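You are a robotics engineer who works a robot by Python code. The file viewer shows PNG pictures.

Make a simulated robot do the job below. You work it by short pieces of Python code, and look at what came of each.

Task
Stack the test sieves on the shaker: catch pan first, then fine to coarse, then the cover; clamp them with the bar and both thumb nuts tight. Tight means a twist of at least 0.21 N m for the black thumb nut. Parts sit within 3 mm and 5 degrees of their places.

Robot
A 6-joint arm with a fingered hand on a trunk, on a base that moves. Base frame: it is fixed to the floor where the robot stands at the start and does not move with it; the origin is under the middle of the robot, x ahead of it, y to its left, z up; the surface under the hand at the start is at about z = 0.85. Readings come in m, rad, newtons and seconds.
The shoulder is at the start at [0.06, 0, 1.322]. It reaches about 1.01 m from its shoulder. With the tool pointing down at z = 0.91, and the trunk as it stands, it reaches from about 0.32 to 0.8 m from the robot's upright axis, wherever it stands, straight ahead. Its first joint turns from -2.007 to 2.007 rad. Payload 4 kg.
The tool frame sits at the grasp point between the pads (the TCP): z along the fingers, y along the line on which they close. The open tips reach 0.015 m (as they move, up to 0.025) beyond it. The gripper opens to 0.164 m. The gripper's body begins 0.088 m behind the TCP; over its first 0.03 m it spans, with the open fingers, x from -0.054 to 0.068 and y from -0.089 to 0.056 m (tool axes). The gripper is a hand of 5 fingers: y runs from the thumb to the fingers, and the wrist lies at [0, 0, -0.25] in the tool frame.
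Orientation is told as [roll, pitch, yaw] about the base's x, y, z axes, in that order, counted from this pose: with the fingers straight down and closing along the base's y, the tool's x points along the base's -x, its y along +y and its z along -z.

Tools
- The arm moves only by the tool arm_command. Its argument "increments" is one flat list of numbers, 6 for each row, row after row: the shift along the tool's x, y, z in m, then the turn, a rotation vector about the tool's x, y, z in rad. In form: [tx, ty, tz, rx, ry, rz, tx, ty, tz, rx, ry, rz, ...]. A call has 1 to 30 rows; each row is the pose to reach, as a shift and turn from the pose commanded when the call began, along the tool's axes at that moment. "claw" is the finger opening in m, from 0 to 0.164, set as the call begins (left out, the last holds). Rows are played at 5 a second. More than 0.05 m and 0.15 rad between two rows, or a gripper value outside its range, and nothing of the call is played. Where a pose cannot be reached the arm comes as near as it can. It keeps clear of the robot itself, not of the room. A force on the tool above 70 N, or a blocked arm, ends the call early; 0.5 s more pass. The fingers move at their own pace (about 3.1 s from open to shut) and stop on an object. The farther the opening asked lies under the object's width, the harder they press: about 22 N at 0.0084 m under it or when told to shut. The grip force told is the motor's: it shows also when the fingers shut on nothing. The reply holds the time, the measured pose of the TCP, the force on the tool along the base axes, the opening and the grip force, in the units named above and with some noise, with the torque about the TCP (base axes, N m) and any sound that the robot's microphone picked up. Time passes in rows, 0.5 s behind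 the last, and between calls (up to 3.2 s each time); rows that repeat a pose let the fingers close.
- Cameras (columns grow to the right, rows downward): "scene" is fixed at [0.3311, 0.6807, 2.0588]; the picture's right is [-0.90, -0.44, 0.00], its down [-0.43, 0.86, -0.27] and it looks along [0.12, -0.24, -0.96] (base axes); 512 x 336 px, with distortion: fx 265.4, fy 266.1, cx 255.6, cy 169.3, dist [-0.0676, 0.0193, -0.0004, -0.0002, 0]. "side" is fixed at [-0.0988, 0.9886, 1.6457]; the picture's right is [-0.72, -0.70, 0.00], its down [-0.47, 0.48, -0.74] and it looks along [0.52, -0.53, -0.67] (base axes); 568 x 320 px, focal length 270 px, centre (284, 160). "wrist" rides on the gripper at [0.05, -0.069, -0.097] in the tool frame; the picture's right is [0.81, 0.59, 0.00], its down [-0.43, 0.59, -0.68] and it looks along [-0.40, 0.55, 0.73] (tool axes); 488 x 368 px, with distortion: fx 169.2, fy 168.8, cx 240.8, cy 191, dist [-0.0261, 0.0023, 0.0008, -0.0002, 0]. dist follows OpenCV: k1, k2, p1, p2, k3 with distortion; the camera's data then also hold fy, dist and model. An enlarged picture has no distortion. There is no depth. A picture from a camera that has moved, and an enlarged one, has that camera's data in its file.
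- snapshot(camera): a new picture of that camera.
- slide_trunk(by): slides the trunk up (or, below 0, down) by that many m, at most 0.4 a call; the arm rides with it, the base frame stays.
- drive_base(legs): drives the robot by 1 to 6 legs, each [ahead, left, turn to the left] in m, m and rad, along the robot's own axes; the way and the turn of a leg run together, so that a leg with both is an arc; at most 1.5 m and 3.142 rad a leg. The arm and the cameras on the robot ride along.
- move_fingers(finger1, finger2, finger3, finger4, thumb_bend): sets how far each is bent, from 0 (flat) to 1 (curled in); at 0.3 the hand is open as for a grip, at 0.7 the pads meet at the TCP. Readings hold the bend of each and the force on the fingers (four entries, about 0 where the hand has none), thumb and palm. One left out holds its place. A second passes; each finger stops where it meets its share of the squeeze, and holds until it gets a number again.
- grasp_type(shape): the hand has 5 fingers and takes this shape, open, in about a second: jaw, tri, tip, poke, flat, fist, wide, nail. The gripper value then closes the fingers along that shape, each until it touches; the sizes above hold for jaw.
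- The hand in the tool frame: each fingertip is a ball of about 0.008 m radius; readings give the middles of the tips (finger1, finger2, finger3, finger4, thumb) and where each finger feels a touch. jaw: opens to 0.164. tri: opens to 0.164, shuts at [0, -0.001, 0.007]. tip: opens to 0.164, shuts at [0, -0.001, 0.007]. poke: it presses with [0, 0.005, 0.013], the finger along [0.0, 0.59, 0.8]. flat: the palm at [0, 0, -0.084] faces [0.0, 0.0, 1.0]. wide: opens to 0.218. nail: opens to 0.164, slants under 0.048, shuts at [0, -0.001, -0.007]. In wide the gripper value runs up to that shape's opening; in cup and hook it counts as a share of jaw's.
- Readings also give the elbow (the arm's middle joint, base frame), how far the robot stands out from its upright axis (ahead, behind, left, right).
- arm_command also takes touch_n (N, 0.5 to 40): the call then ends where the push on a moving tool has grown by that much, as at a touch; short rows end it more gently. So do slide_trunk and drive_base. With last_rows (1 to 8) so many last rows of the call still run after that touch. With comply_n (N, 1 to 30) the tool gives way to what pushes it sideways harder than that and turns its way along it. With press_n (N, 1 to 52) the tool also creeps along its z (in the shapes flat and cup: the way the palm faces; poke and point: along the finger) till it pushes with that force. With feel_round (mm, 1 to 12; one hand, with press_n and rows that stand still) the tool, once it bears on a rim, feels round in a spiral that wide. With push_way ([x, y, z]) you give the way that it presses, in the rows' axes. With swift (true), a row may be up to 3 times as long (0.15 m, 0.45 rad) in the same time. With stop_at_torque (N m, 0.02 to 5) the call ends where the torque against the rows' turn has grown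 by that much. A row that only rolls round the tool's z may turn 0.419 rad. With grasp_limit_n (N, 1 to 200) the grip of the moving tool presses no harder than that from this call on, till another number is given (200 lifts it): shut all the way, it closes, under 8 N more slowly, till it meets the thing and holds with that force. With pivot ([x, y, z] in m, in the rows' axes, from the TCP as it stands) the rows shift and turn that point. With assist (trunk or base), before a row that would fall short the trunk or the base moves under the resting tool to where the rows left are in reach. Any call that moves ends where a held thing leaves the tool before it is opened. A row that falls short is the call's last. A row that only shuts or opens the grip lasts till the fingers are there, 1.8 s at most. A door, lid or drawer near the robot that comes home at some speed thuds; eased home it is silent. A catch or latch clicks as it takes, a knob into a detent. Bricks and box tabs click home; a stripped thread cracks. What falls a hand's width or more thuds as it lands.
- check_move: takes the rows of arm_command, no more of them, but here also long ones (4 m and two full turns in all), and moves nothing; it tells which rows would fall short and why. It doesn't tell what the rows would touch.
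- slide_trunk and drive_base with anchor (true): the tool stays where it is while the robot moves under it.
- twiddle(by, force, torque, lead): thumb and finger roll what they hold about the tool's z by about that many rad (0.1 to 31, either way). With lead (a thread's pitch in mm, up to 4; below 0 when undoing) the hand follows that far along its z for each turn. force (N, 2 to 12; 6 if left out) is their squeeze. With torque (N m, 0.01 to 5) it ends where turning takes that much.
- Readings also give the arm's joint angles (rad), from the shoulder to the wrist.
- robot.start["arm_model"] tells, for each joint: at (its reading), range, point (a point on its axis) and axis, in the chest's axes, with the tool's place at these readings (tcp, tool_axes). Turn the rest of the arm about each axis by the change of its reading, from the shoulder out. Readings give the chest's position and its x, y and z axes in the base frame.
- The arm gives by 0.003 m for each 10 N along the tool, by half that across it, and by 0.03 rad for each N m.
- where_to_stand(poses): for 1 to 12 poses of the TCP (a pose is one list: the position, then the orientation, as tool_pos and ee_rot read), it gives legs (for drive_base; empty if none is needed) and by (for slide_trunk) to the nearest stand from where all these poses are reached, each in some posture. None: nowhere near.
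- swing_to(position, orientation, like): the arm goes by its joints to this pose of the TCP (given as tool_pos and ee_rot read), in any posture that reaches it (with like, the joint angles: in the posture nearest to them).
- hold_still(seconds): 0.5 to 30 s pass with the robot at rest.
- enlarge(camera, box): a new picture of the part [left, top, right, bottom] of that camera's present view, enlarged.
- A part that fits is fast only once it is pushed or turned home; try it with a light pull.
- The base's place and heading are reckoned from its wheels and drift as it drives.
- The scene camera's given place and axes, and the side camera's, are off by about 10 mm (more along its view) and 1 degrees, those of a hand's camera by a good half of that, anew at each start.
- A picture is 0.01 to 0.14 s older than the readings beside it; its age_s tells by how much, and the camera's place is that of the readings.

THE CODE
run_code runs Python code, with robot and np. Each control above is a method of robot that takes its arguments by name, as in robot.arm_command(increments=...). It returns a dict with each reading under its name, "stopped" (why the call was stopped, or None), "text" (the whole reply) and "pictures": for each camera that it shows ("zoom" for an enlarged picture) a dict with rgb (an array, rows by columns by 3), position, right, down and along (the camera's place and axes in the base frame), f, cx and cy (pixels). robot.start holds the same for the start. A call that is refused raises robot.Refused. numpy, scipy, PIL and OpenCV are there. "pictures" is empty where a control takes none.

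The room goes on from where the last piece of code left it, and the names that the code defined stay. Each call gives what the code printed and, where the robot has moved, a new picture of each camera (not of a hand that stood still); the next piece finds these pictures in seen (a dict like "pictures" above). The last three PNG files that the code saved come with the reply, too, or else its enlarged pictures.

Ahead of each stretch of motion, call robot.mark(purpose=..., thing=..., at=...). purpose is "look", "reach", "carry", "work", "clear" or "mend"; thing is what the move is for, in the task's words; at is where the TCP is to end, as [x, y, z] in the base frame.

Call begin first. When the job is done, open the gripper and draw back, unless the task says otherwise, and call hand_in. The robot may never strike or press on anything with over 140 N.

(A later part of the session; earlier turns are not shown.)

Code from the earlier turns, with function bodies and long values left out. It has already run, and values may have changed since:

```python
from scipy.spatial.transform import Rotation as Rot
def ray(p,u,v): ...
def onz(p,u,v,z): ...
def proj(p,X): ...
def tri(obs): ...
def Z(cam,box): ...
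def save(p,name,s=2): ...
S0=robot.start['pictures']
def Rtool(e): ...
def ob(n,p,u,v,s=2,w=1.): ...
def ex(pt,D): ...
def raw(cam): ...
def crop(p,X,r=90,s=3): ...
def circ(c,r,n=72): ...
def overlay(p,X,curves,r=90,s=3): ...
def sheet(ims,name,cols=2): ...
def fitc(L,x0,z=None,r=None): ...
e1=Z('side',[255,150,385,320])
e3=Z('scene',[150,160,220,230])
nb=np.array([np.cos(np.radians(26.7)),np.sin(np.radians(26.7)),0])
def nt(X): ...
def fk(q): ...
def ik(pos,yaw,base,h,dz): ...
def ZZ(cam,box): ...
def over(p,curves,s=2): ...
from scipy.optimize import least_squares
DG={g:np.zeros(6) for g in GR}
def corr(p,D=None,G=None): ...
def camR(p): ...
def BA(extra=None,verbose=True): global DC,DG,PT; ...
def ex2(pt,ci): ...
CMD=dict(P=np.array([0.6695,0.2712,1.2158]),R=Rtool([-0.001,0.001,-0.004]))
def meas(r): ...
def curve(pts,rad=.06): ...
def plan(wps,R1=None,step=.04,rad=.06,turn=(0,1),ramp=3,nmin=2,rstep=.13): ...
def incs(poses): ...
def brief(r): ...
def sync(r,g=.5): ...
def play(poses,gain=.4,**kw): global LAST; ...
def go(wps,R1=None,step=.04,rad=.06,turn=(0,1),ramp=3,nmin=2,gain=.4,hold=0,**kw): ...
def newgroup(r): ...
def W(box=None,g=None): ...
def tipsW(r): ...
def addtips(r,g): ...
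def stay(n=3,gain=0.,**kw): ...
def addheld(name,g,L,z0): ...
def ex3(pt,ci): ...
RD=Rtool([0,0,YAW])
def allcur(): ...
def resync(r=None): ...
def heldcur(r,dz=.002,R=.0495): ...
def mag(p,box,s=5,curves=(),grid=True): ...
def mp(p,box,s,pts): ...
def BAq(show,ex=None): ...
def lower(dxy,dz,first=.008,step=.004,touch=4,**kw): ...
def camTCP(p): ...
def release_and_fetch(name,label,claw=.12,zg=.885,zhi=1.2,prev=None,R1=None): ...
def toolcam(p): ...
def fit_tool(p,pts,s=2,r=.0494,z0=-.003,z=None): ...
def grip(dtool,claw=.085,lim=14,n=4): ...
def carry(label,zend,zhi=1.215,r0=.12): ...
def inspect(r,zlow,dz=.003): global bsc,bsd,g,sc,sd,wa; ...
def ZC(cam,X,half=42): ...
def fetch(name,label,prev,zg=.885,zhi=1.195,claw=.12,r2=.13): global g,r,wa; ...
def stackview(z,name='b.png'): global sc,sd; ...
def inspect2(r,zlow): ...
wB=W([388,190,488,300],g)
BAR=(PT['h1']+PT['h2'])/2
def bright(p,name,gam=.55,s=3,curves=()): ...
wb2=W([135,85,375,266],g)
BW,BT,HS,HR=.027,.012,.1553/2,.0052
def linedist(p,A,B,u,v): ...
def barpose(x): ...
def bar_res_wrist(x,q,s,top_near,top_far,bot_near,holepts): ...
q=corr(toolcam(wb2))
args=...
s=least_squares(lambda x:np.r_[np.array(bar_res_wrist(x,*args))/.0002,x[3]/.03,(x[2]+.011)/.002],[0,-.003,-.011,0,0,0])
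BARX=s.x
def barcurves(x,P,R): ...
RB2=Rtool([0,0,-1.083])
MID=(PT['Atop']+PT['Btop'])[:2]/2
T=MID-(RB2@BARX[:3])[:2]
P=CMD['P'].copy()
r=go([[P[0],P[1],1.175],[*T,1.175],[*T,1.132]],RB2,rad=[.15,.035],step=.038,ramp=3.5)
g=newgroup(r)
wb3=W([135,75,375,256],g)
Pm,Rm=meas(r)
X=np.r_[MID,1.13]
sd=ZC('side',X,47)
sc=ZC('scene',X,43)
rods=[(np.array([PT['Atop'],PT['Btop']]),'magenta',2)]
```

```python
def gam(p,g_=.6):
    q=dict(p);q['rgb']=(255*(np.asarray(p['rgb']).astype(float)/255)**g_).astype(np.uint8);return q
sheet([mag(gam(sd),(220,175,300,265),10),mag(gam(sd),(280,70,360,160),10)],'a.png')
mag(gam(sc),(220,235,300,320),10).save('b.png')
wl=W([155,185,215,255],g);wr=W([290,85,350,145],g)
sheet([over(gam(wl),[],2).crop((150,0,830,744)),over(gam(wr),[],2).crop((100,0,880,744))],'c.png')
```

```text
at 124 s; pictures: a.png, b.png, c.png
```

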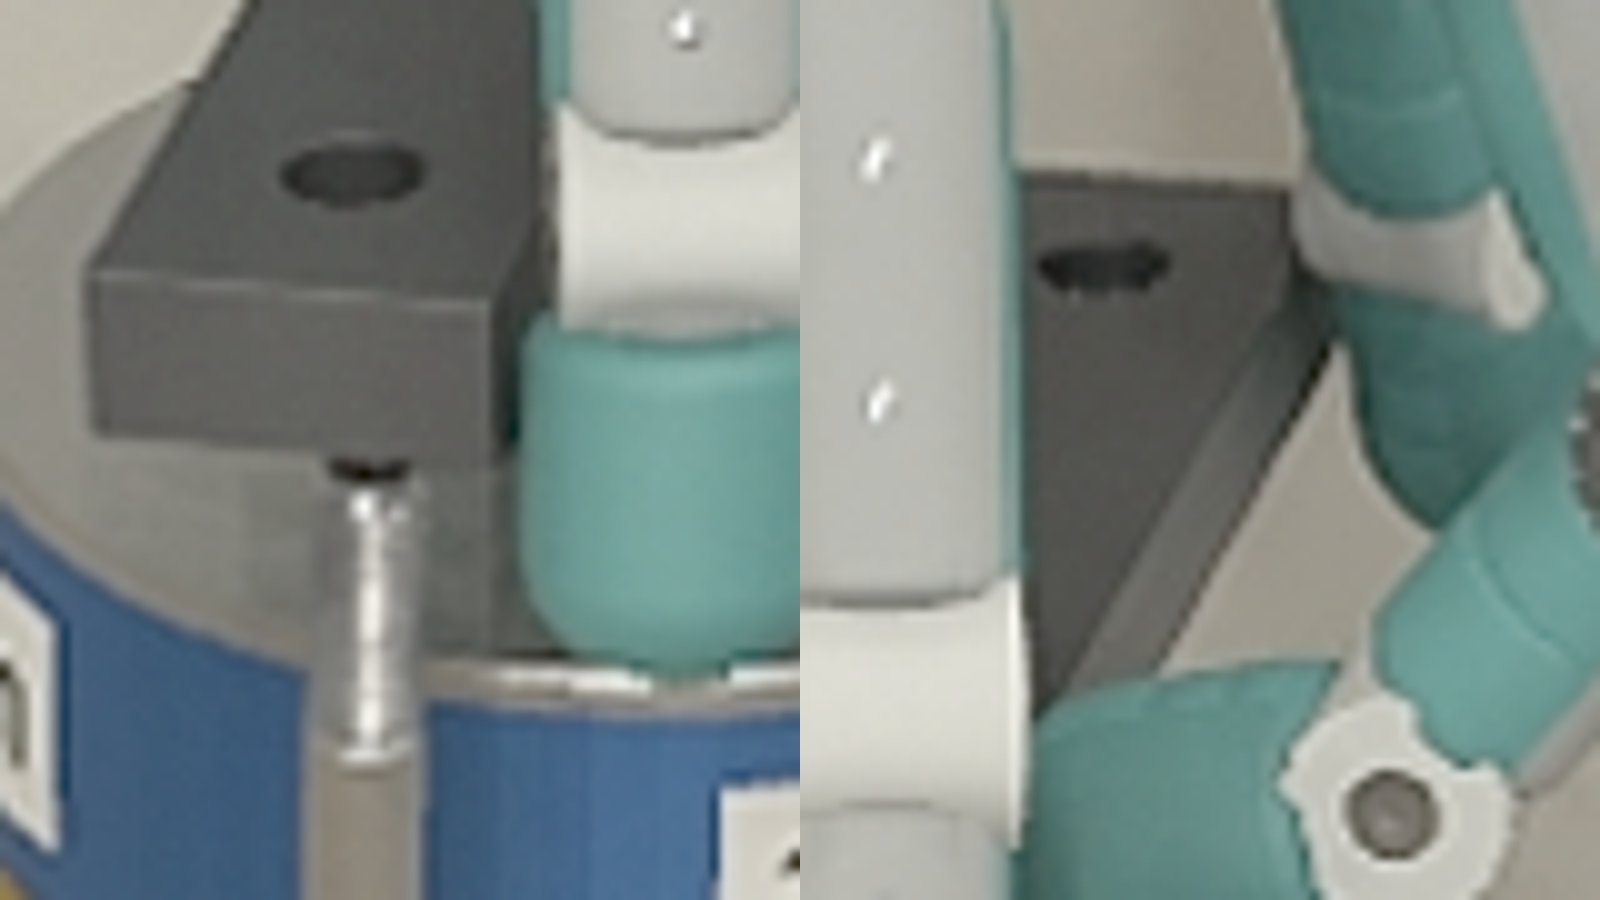

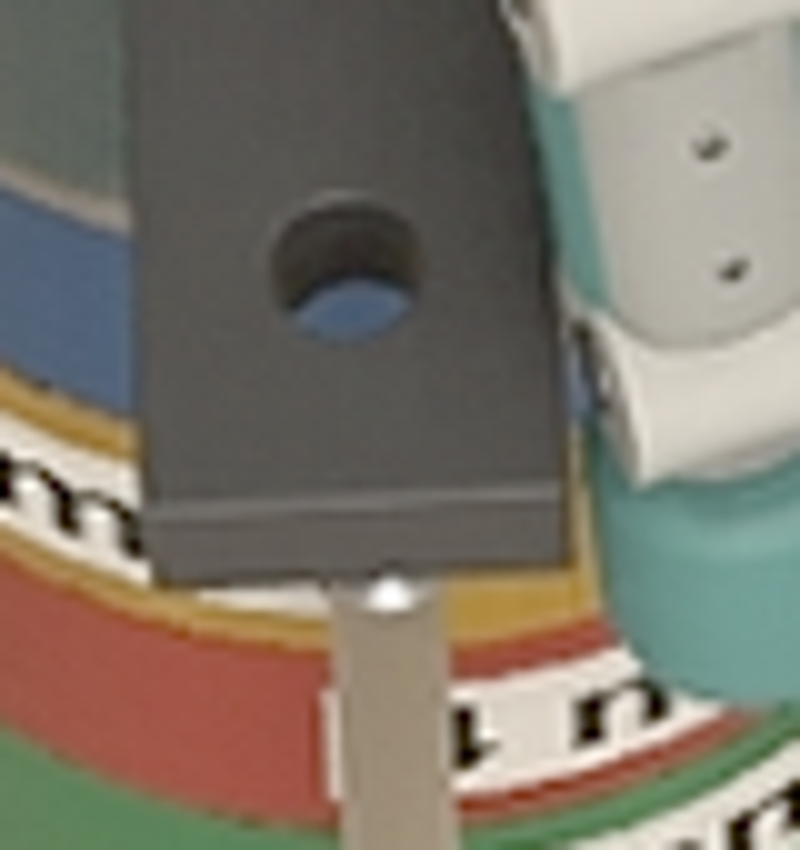

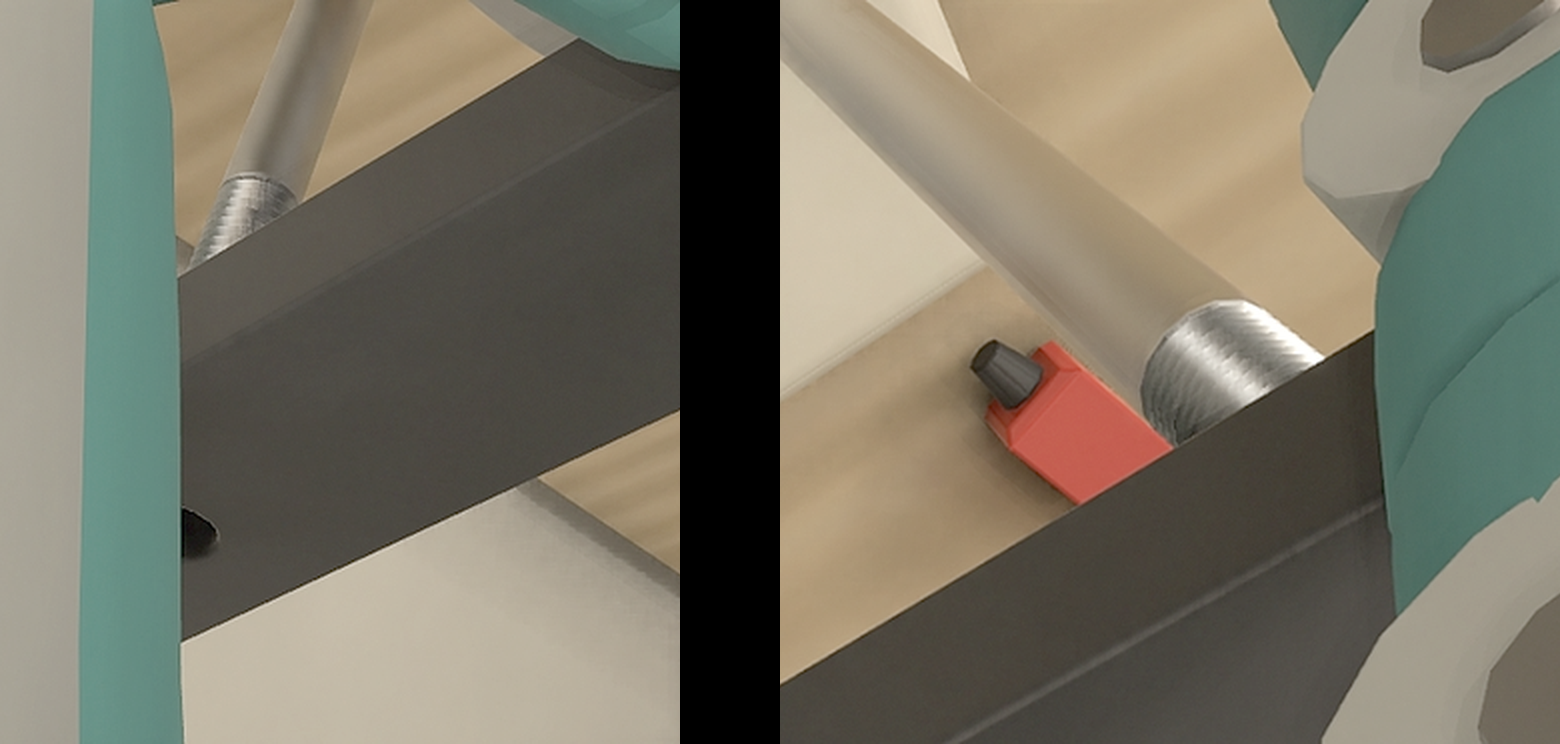

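```python
ob('Btop',sd,220+36.8,175+46.2,1,w=1.)
BAq(('ring','A','B','nut','h'))
def fitbar(ptobs,lineobs,holeobs,rodobs,x0):
    def un(x):
        R=Rot.from_rotvec(x[3:6]).as_matrix()@RD;c=x[:3];W_,T_,L_=x[6:9]
        G=dict(DG);G[g]=x[9:15];return c,R,W_,T_,L_,G
    def res(x):
        c,R,W_,T_,L_,G=un(x);T=lambda v:c+R@np.array(v);r=[]
        nm=lambda k:{'hB':[HS,0,0],'hA':[-HS,0,0]}.get(k) if isinstance(k,str) else [k[0]*L_,k[1]*W_/2,k[2]*T_]
        cc=lambda p:corr(p,None,G)
        for k,p,u,v in ptobs: r+=list((proj(cc(p),T(nm(k)))[0]-[u,v])/.4)
        for k1,k2,p,u,v in lineobs: r.append(linedist(cc(p),T(nm(k1)),T(nm(k2)),u,v)/.0003)
        for k,p,u,v in holeobs:
            o,d=ray(cc(p),u,v);n=R[:,2];X=o+d*((c-o)@n)/(d@n);r.append((np.linalg.norm(X-T(nm(k)))-HR)/.0006)
        for k,p,u,v in rodobs: r.append((abs(linedist(cc(p),PT[k],PT[k]-[0,0,.1],u,v))-.004)/.0002)
        r+=[(W_-BW)/.0005,(T_-BT)/.0005,(L_-.094)/.002]+list(x[9:15]/[.001,.001,.001,.003,.003,.003])
        return np.array(r)
    s=least_squares(res,np.r_[x0,0,0,0,BW,BT,.094,np.zeros(6)],x_scale=.001,loss='soft_l1',f_scale=2);c,R,W_,T_,L_,G=un(s.x)
    print(s.x,'\n',np.round(s.fun,1))
    for k,sg in(('Atop',-1),('Btop',1)):
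        h=c+R@np.array([sg*HS,0,T_]);print(k,'hole bottom',h,'rod-hole mm',np.round(1000*(PT[k]-h),1),'n,t',np.round(1000*nt(PT[k]-h),1))
    return c,R,T_
S1=lambda x,y:(sd,220+x/10,175+y/10);S2=lambda x,y:(sd,280+(x-800)/10,70+y/10);C1=lambda x,y:(sc,220+x/10,235+y/10)
pto=[('hB',*S1(354,174)),((1,1,0),*S1(88,275)),((1,-1,0),*S1(493,301)),((1,1,1),*S1(91,433)),((1,-1,1),*S1(494,464)),('hA',*S2(1104,267)),
 ('hB',*C1(348,268)),((1,1,0),*C1(145,514)),((1,-1,0),*C1(563,487)),((1,1,1),*C1(153,588)),((1,-1,1),*C1(572,563))]
TN=((-1,-1,0),(1,-1,0));TF=((-1,1,0),(1,1,0));BN=((-1,-1,1),(1,-1,1));EA=((-1,-1,0),(-1,1,0))
lo=[(*EA,*S2(1020,172)),(*EA,*S2(1280,190)),(*TN,*S2(1065,690)),(*TN,*S2(1280,320)),(*BN,*S2(1162,665)),(*BN,*S2(1335,345)),(*TF,sc,231,160),(*TF,*C1(127,20))]
lo+=[(*TN,wb3,u/3,v/3) for u,v in((620,662),(1225,322))]+[(*TF,wb3,u/3,v/3) for u,v in((740,800),(1212,583))]+[(*BN,wb3,u/3,v/3) for u,v in((620,597),(1222,240))]
lo+=[(*K,wl,(u+150)/2,v/2) for K,u,v in((TF,185,641),(TF,678,411),(BN,180,278),(BN,578,39),(TN,182,366),(TN,670,95))]
ho=[('hA',wl,(u+150)/2,v/2) for u,v in((219,538),(200,512),(200,559))]
ro=[('Atop',wl,(u+150)/2,v/2) for u,v in((224,183),(293,3),(300,200),(373,3))]+[('Btop',wr,(u-680)/2,v/2) for u,v in((1245,302),(870,3),(1141,398),(783,68))]
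cb,Rb,Tb=fitbar(pto,lo,ho,ro,np.r_[MID,1.142])
print('rod B in scene',[linedist(corr(sc),PT['Btop'],PT['Btop']-[0,0,.1],*C1(u,700)[1:]) for u in(335,452)])
print('rod B in side',[linedist(corr(sd),PT['Btop'],PT['Btop']-[0,0,.1],*S1(u,850)[1:]) for u in(302,425)])
```

```text
{'scene': array([ 0.0003, -0.0006,  0.0043, -0.0004,  0.0073,  0.0114]), 'side': array([-0.003 , -0.0038, -0.009 , -0.0112,  0.0055,  0.0083]), 'wrist': array([ 0.0012, -0.0042, -0.0006,  0.0068, -0.0043,  0.0065])} [-0. -0. -0. -0. -0. -0.]
Abase [0.6309 0.1323 0.9074] [[0.5, 0.1], [0.1, -0.7], [0.1, -0.2], [0.1, 0.5], [1.5, 0.1], [-0.2, 0.5]]
Atop [0.6308 0.1323 1.1206] [[-0.4, 0.3], [0.3, -0.2], [0.3, -0.6], [0.1, 0.4], [-0.3, -2.1], [-0.6, 1.2]]
Bbase [0.5596 0.2701 0.9073] [[0.4, 0.2], [-0.2, -0.6], [-0.2, 0.9], [0.3, 0.5], [0.2, -0.6], [-1.3, -0.0], [0.2, -1.0], [-0.5, 0.1]]
Btop [0.5594 0.2697 1.1208] [[-0.2, -0.1], [0.2, -0.3], [-0.2, -0.1], [-0.3, -0.3], [1.6, 1.0], [-0.3, -0.0], [0.3, 1.1]]
h1 [0.7024 0.4559 0.8598] [[-0.1, -0.1], [0.1, -0.0], [-0.1, -0.3], [0.3, 0.4], [0.1, 0.2], [0.3, 0.4], [-0.4, -0.0], [0.3, 0.4]]
h2 [0.6232 0.5904 0.8597] [[0.1, -0.1], [0.3, 0.3], [0.3, 0.6], [0.9, 1.2], [0.1, 0.4], [0.2, -0.2], [-0.3, 0.3]]
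nut1 [0.7818 0.5789 0.8677] [[0.2, 0.3], [0.6, 1.6], [1.2, 0.3], [0.1, 1.1], [0.0, 0.2], [-0.7, 0.5], [-0.5, 0.2]]
nut2 [0.2104 0.8082 0.868 ] [[0.2, 0.2], [0.1, 0.0], [-1.5, 0.5]]
ringi [0.5947 0.2014 0.908  0.047 ] [ 0.3 -0.2 -0.2 -1.1 -0.4  0.3 -0.3 -0.8 -0.4  0.1  0.9  0.3  0.6  0.3  0.4  0.  -0.2  0.4 -0.2]
ringo [0.5951 0.2011 0.9081 0.0548] [-0.5 -0.2  0.1  0.3  0.5  0.2 -0.1 -0.4  0.7 -0.  -0.4  0.1  0.  -0.4  0.2 -0.1  0.   0.1]
[ 0.5978  0.2007  1.1399 -0.0048  0.0515  0.0053  0.0273  0.0113  0.0941 -0.0001  0.0003 -0.0005  0.002   0.0008  0.0013] 
 [-0.4  0.3 -0.9 -1.3 -0.4  1.2  0.2 -0.9  0.4  0.6  0.2  0.9 -0.5  0.3 -0.7 -1.3  0.4 -0.4  1.2  0.4  0.8  0.9  0.3  0.2  0.4  2.3 -0.2 -0.7  0.4
 -0.4  0.5  0.   0.3 -0.8  0.6 -0.1 -0.6 -0.5 -0.1  0.2  0.4 -0.5  0.2  0.7  0.2 -1.5  0.3 -1.7 -0.1 -1.9  0.3 -3.6  0.8  0.7 -1.4  0.  -0.1  0.3
 -0.5  0.7  0.3  0.4]
Atop hole bottom [0.6334 0.132  1.1271] rod-hole mm [-2.6  0.4 -6.5] n,t [-2.2  1.5 -6.5]
Btop hole bottom [0.561  0.2693 1.1301] rod-hole mm [-1.7  0.4 -9.3] n,t [-1.3  1.1 -9.3]
rod B in scene [np.float64(-0.004368463647372137), np.float64(0.0036438840057875)]
rod B in side [np.float64(-0.004318285343554065), np.float64(0.003981349334796729)]
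at 124 s; pictures: none, as the robot has not moved
```

```python
d=PT['Btop']-PT['Atop'];YR=np.arctan2(d[1],d[0])-np.pi;RL=Rtool([0,0,YR]);MID=(PT['Atop']+PT['Btop'])[:2]/2
Q=RL@Rb.T;hb=cb+Rb@np.array([0,0,Tb]);Pt=meas(r)[0]*.5+camTCP(wb3)[0]*.5
print(Rot.from_matrix(Q).as_rotvec())
tgt=np.r_[MID,1.1238];dP=tgt+Q@(Pt-hb)-Pt;print(dP)
g0=(Pt,hb,Rb,meas(r)[1])
r=go([CMD['P']+dP],Q@CMD['R'],step=.003,ramp=1.5,nmin=4,gain=0)
g=newgroup(r);wb3=W([135,75,375,256],g);print(camTCP(wb3))
X=np.r_[MID,1.13];sd=ZC('side',X,47);sc=ZC('scene',X,43)
def barw(c,R,T_=.0115):
    T=lambda V:c+np.array(V)@R.T;L=.094;e=np.linspace(-1,1,60)[:,None];V=[]
    for z in(0,T_):
        for y in(-.0136,.0136): V.append(e*[L,0,0]+[0,y,z])
        for xx in(-L,L): V.append(e[::6]*[0,.0136,0]+[xx,0,z])
    return [(T(np.vstack(V)),'cyan',1.5)]+[(T(circ([sg*HS,0,0],HR,16)),'red',1.5) for sg in(-1,1)]
cur=barw(np.r_[MID,1.1238+.0113],RL)
sheet([mag(gam(sd),(220,175,300,265),10,cur),mag(gam(sd),(280,70,360,160),10,cur)],'a.png')
mag(gam(sc),(220,235,300,320),10,cur).save('b.png')
bright(wb3,'c.png',s=3,curves=cur)
```

```text
[ 0.0048 -0.0515 -0.006 ]
[-0.0023  0.0004 -0.0047]
err mm [-0.4 -0.7 -0.5] pos [0.5961, 0.2027, 1.1266] rot [0.043, -0.016, -1.084] F [0.7, 0.0, -2.0] T [-0.02, 0.03, -0.02] w 0.0283 ff 11.6 [0.1, 6.6, 6.1, 0.1, 12.6, 0.0] stopped: None
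   > touch: [-, [0.0125, 0.0093, -0.0021], [-0.0127, 0.0102, -0.0016], -, [-0.0001, -0.018, -0.0046]]
   > joints allow a turn about the tool's z of: [3.316, -2.618]
(array([0.5971, 0.2036, 1.1271]), array([ 0.0436, -0.0173, -1.0822]))
at 126 s; pictures: scene, wrist, side, a.png, b.png, c.png
```

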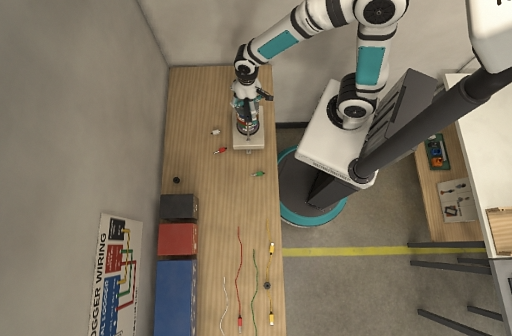

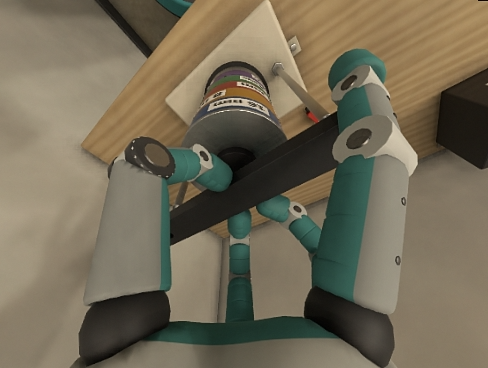

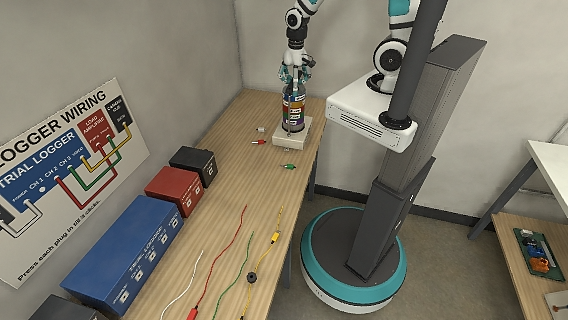

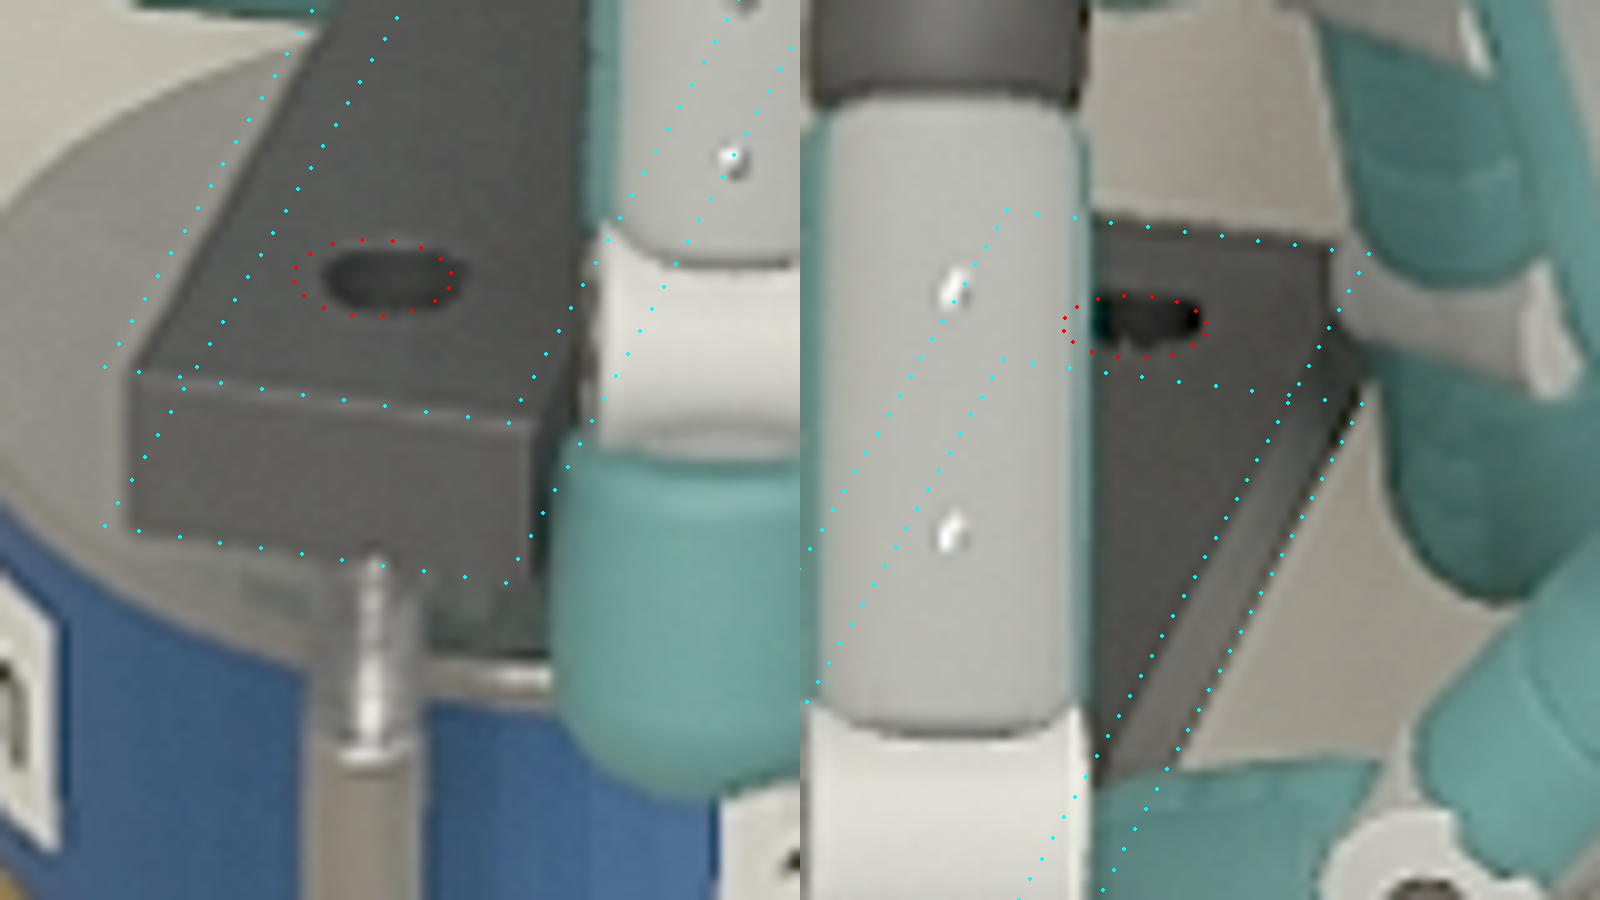

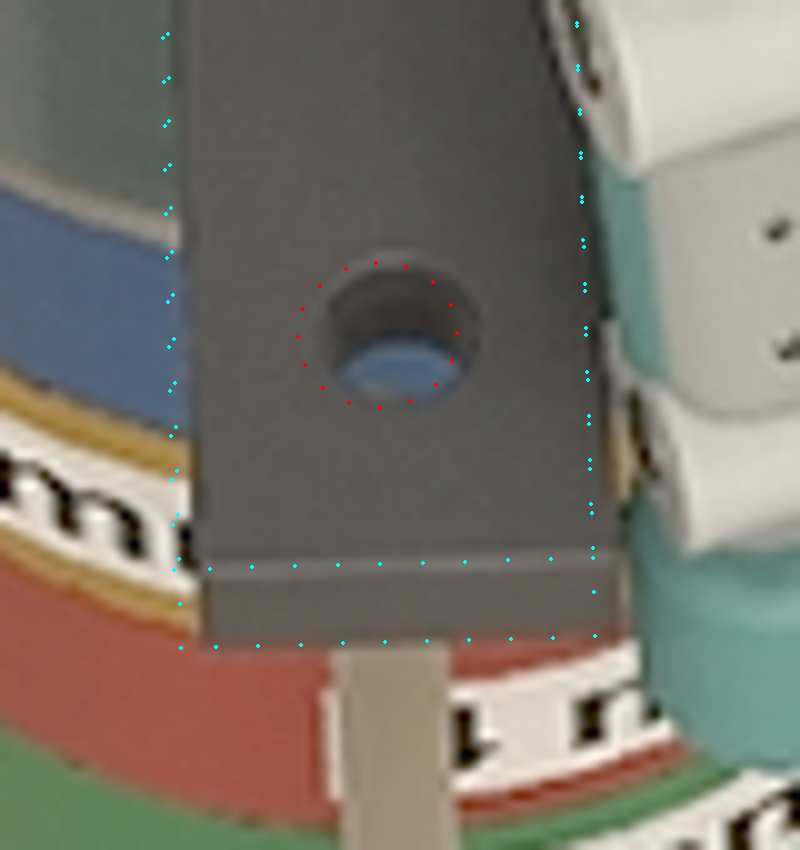

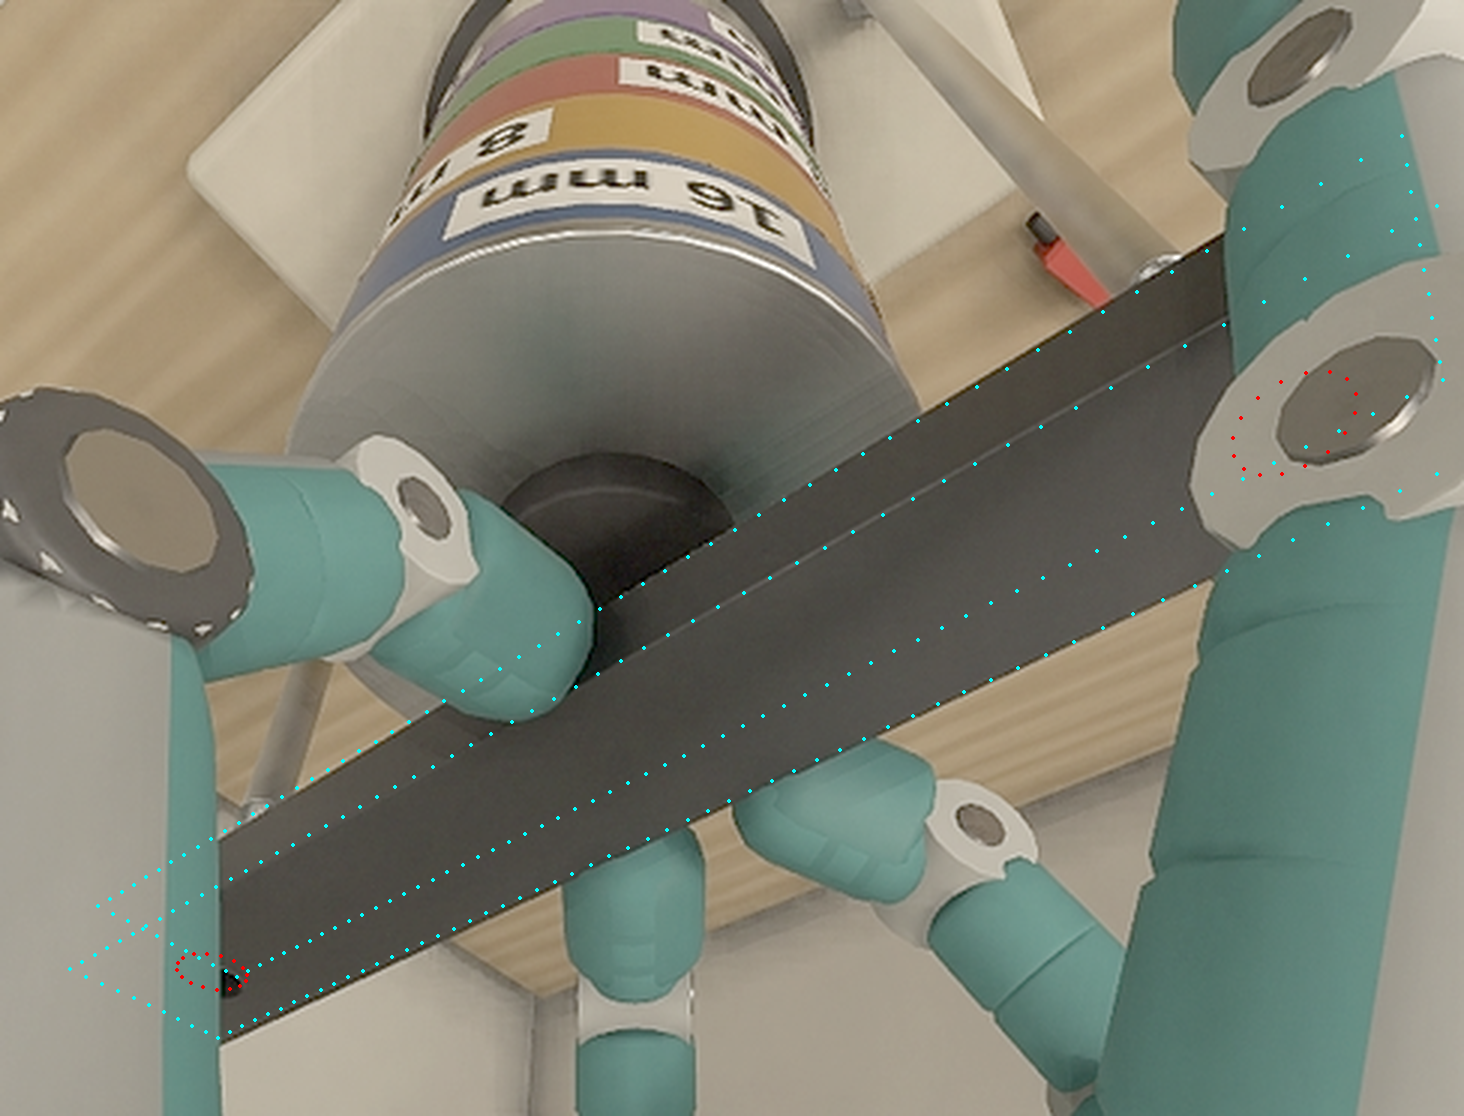

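```python
P=CMD['P'].copy();R=Rot.from_euler('z',-.009).as_matrix()@CMD['R'];d=.0007*nb
ps=[(P+d+[0,0,-z],R) for z in(.0003,.0012,.003,.005,.008,.011,.015,.019,.022,.025,.028)]
r=play(ps,touch_n=3.5)
print(r['fingertips'])
g=newgroup(r);wb3=W([135,75,375,256],g);print(camTCP(wb3))
X=np.r_[MID,1.11];sd=ZC('side',X,47);sc=ZC('scene',X,43)
cur=barw(np.r_[MID,1.100+.0113],RL)
mag(gam(sd),(200,60,380,270),5,cur).save('a.png')
mag(gam(sc),(190,120,340,320),5,cur).save('b.png')
bright(wb3,'c.png',s=2,curves=cur)
```

```text
err mm [ 0.7 -0.4  3.9] pos [0.5978, 0.2033, 1.103] rot [0.046, -0.019, -1.098] F [1.2, -1.2, -0.4] T [0.01, 0.0, -0.01] w 0.0286 ff 12.5 [0.0, 6.8, 5.9, 0.0, 13.4, 0.1] stopped: stopped in row 11: the force on the tool changed by as much as was asked; the commanded pose now lies on the row's line, as far along as the tool got
   > touch: [-, [0.0126, 0.0103, -0.0035], [-0.0119, 0.01, -0.002], -, [0.0002, -0.0178, -0.0044]]
   > joints allow a turn about the tool's z of: [3.142, -2.618]
   > stopped in row 11: the force on the tool changed by as much as was asked; the commanded pose now lies on the row's line, as far along as the tool got
[[0.0893, -0.029, 0.0053], [0.0127, 0.0169, -0.0078], [-0.0134, 0.017, -0.0065], [-0.0915, -0.0291, 0.0043], [0.0002, -0.0227, -0.0083]]
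(array([0.5967, 0.2044, 1.1028]), array([ 0.0475, -0.0189, -1.0975]))
at 128 s; pictures: scene, wrist, side, a.png, b.png, c.png
```

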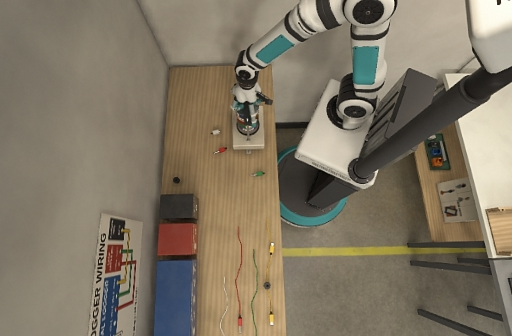

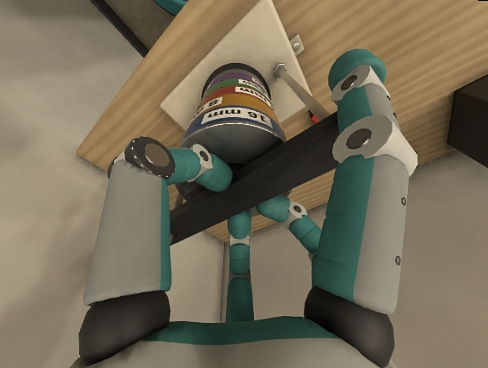

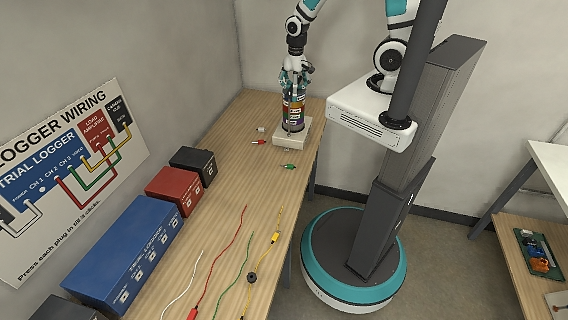

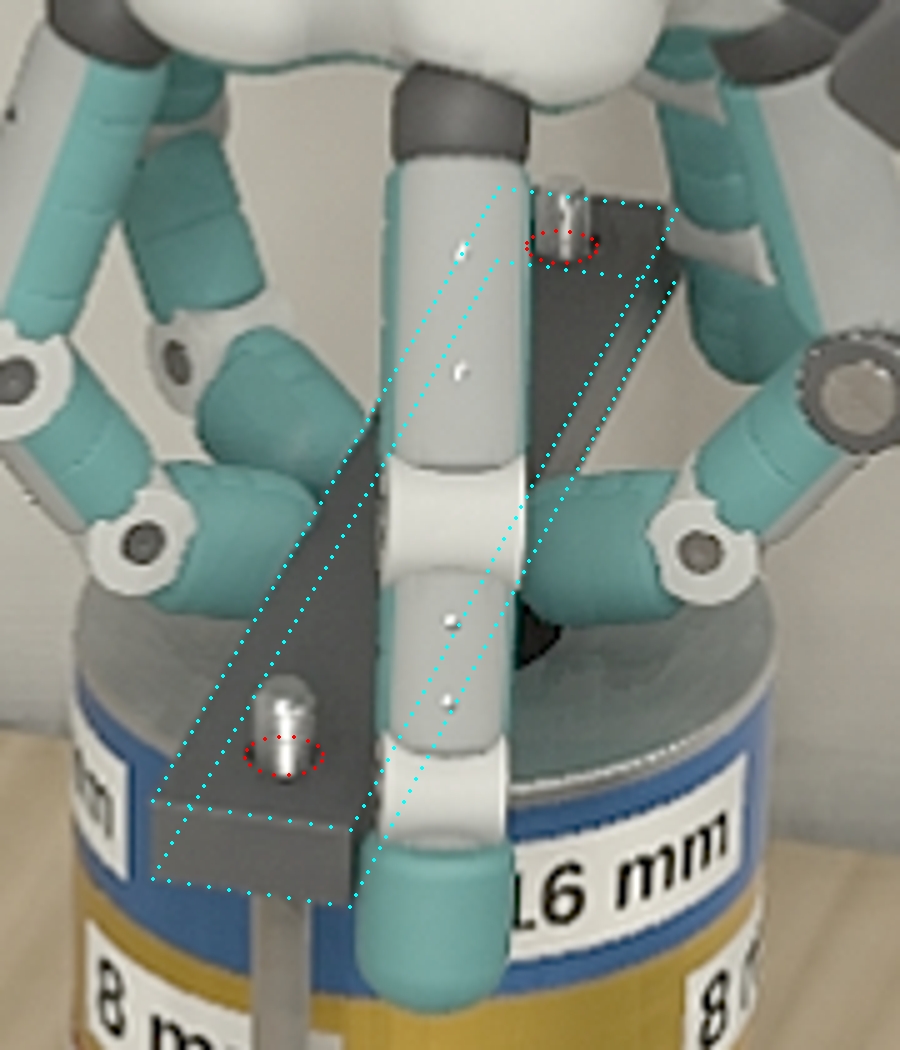

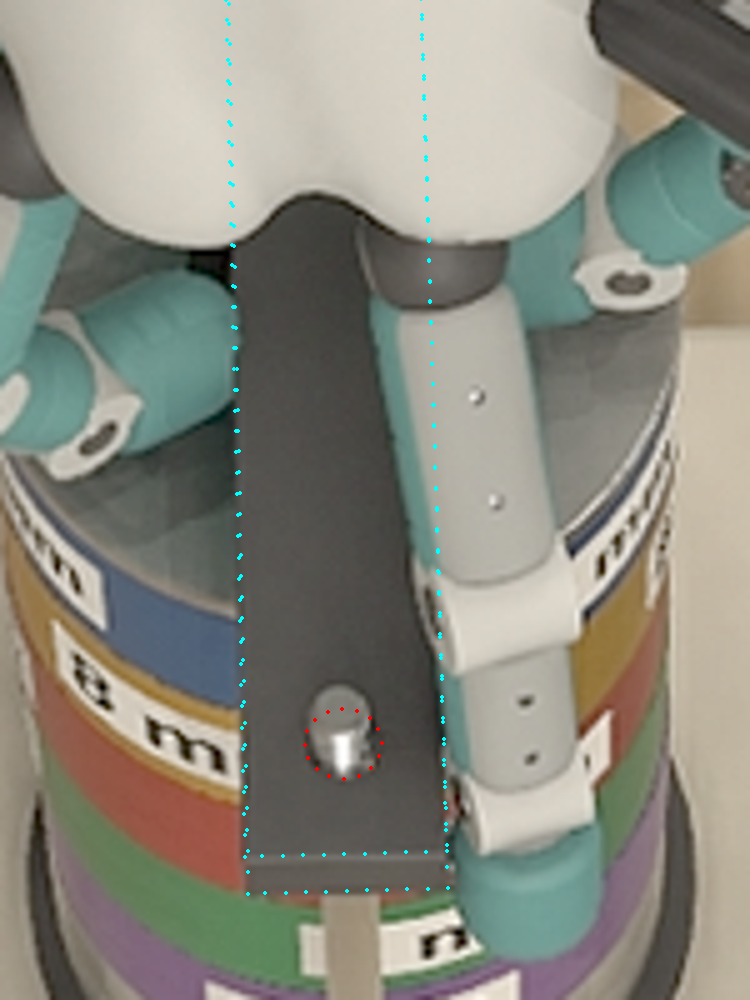

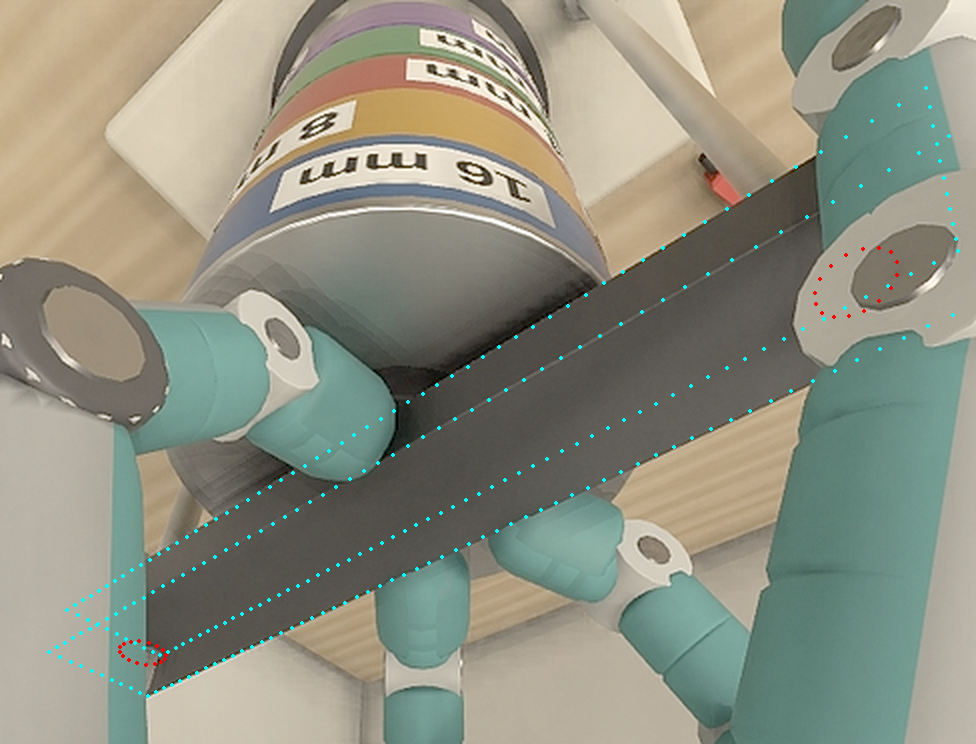

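```python
zs=[]
for u,v in((402,226),(428,249),(448,269),(470,293),(492,315),(514,338),(537,363),(561,387),(587,413),(612,439),(640,467),(669,495),(697,527),(728,558)):
    o,d=ray(corr(wB),u/2,v/2);t=((PT['Btop']-o)[:2]@d[:2])/(d[:2]@d[:2]);zs.append((o+t*d)[2])
print(np.round(zs,4),np.round(np.diff(zs)*1000,2))
P=CMD['P'].copy();N1=PT['nut1'][:2]
robot.mark(purpose='clear',thing='bar',at=[P[0],P[1],1.165])
ps=[(P,CMD['R'])]*3+plan([[P[0],P[1],1.165]],RD,step=.03,ramp=2,turn=(.3,1))
r=play(ps,claw=.046)
print(r['bend'])
robot.mark(purpose='reach',thing='thumb nut',at=[*N1,.869])
r=robot.grasp_type(shape='tip');LAST=r;brief(r);print(r['fingertips'],r['bend'])
g=newgroup(r);wR2=W([165,75,345,225],g)
X=np.r_[MID,1.11];sd=ZC('side',X,47)
cur=barw(np.r_[MID,1.100+.0113],RL)
mag(gam(sd),(200,60,380,270),5,cur).save('a.png');bright(wR2,'b.png',s=3,curves=cur+rods)
for nm,u,v,z in(('box near top front',597/2,319/2,.968),('box near top back',284/2,329/2,.968)): print(nm,nt(onz(corr(e3),u,v,z)))
X,e=tri([(corr(e3),597/2,319/2),(corr(e1),165/2,6/2)]);print(nt(X));print('bench back',nt(onz(corr(e3),300/2,100/2,.849)),'nut',nt(PT['nut1']))
X,e=tri([(corr(e3),107/2,586/2),(corr(S0['side']),149,155)]);print('poster',nt(X),e)
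```

```text
[1.1025 1.104  1.1052 1.1066 1.1079 1.1092 1.1105 1.1117 1.113  1.1142 1.1155 1.1168 1.1181 1.1194] [1.53 1.24 1.4  1.27 1.26 1.31 1.24 1.29 1.24 1.29 1.25 1.33 1.26]
err mm [0.4 0.4 1.2] pos [0.5982, 0.2037, 1.1662] rot [0.001, -0.002, -1.089] F [-0.9, -0.6, -0.5] T [0.0, -0.01, 0.01] w 0.0473 ff 0.0 [0.0, 0.0, 0.0, 0.1, 0.0, 0.1] stopped: None
   > joints allow a turn about the tool's z of: [3.316, -2.618]
[0.0, 0.63, 0.63, 0.0, 0.52]
pos [0.5981, 0.2037, 1.1658] rot [0.003, -0.001, -1.092] F [-0.8, 0.3, 0.5] T [0.01, -0.01, -0.02] w 0.1538 ff 0.1 [0.1, 0.1, 0.0, 0.1, 0.0, 0.0] stopped: None
[[0.1127, -0.0372, -0.011], [0.0505, 0.07, 0.0068], [-0.0508, 0.0715, 0.0075], [-0.1133, -0.0376, -0.0112], [0.0001, -0.0864, 0.0068]] [0.0, 0.32, 0.31, 0.0, 0.33]
box near top front [0.8513 0.2512 0.968 ]
box near top back [0.9887 0.2531 0.968 ]
[0.8536 0.2511 0.9636]
bench back [1.0323 0.1147 0.849 ] nut [0.9585 0.1659 0.8677]
poster [1.046  0.3669 0.9955] [0.002316076809050881, 0.0023160768090506097]
at 132 s; pictures: scene, wrist, side, a.png, b.png
```

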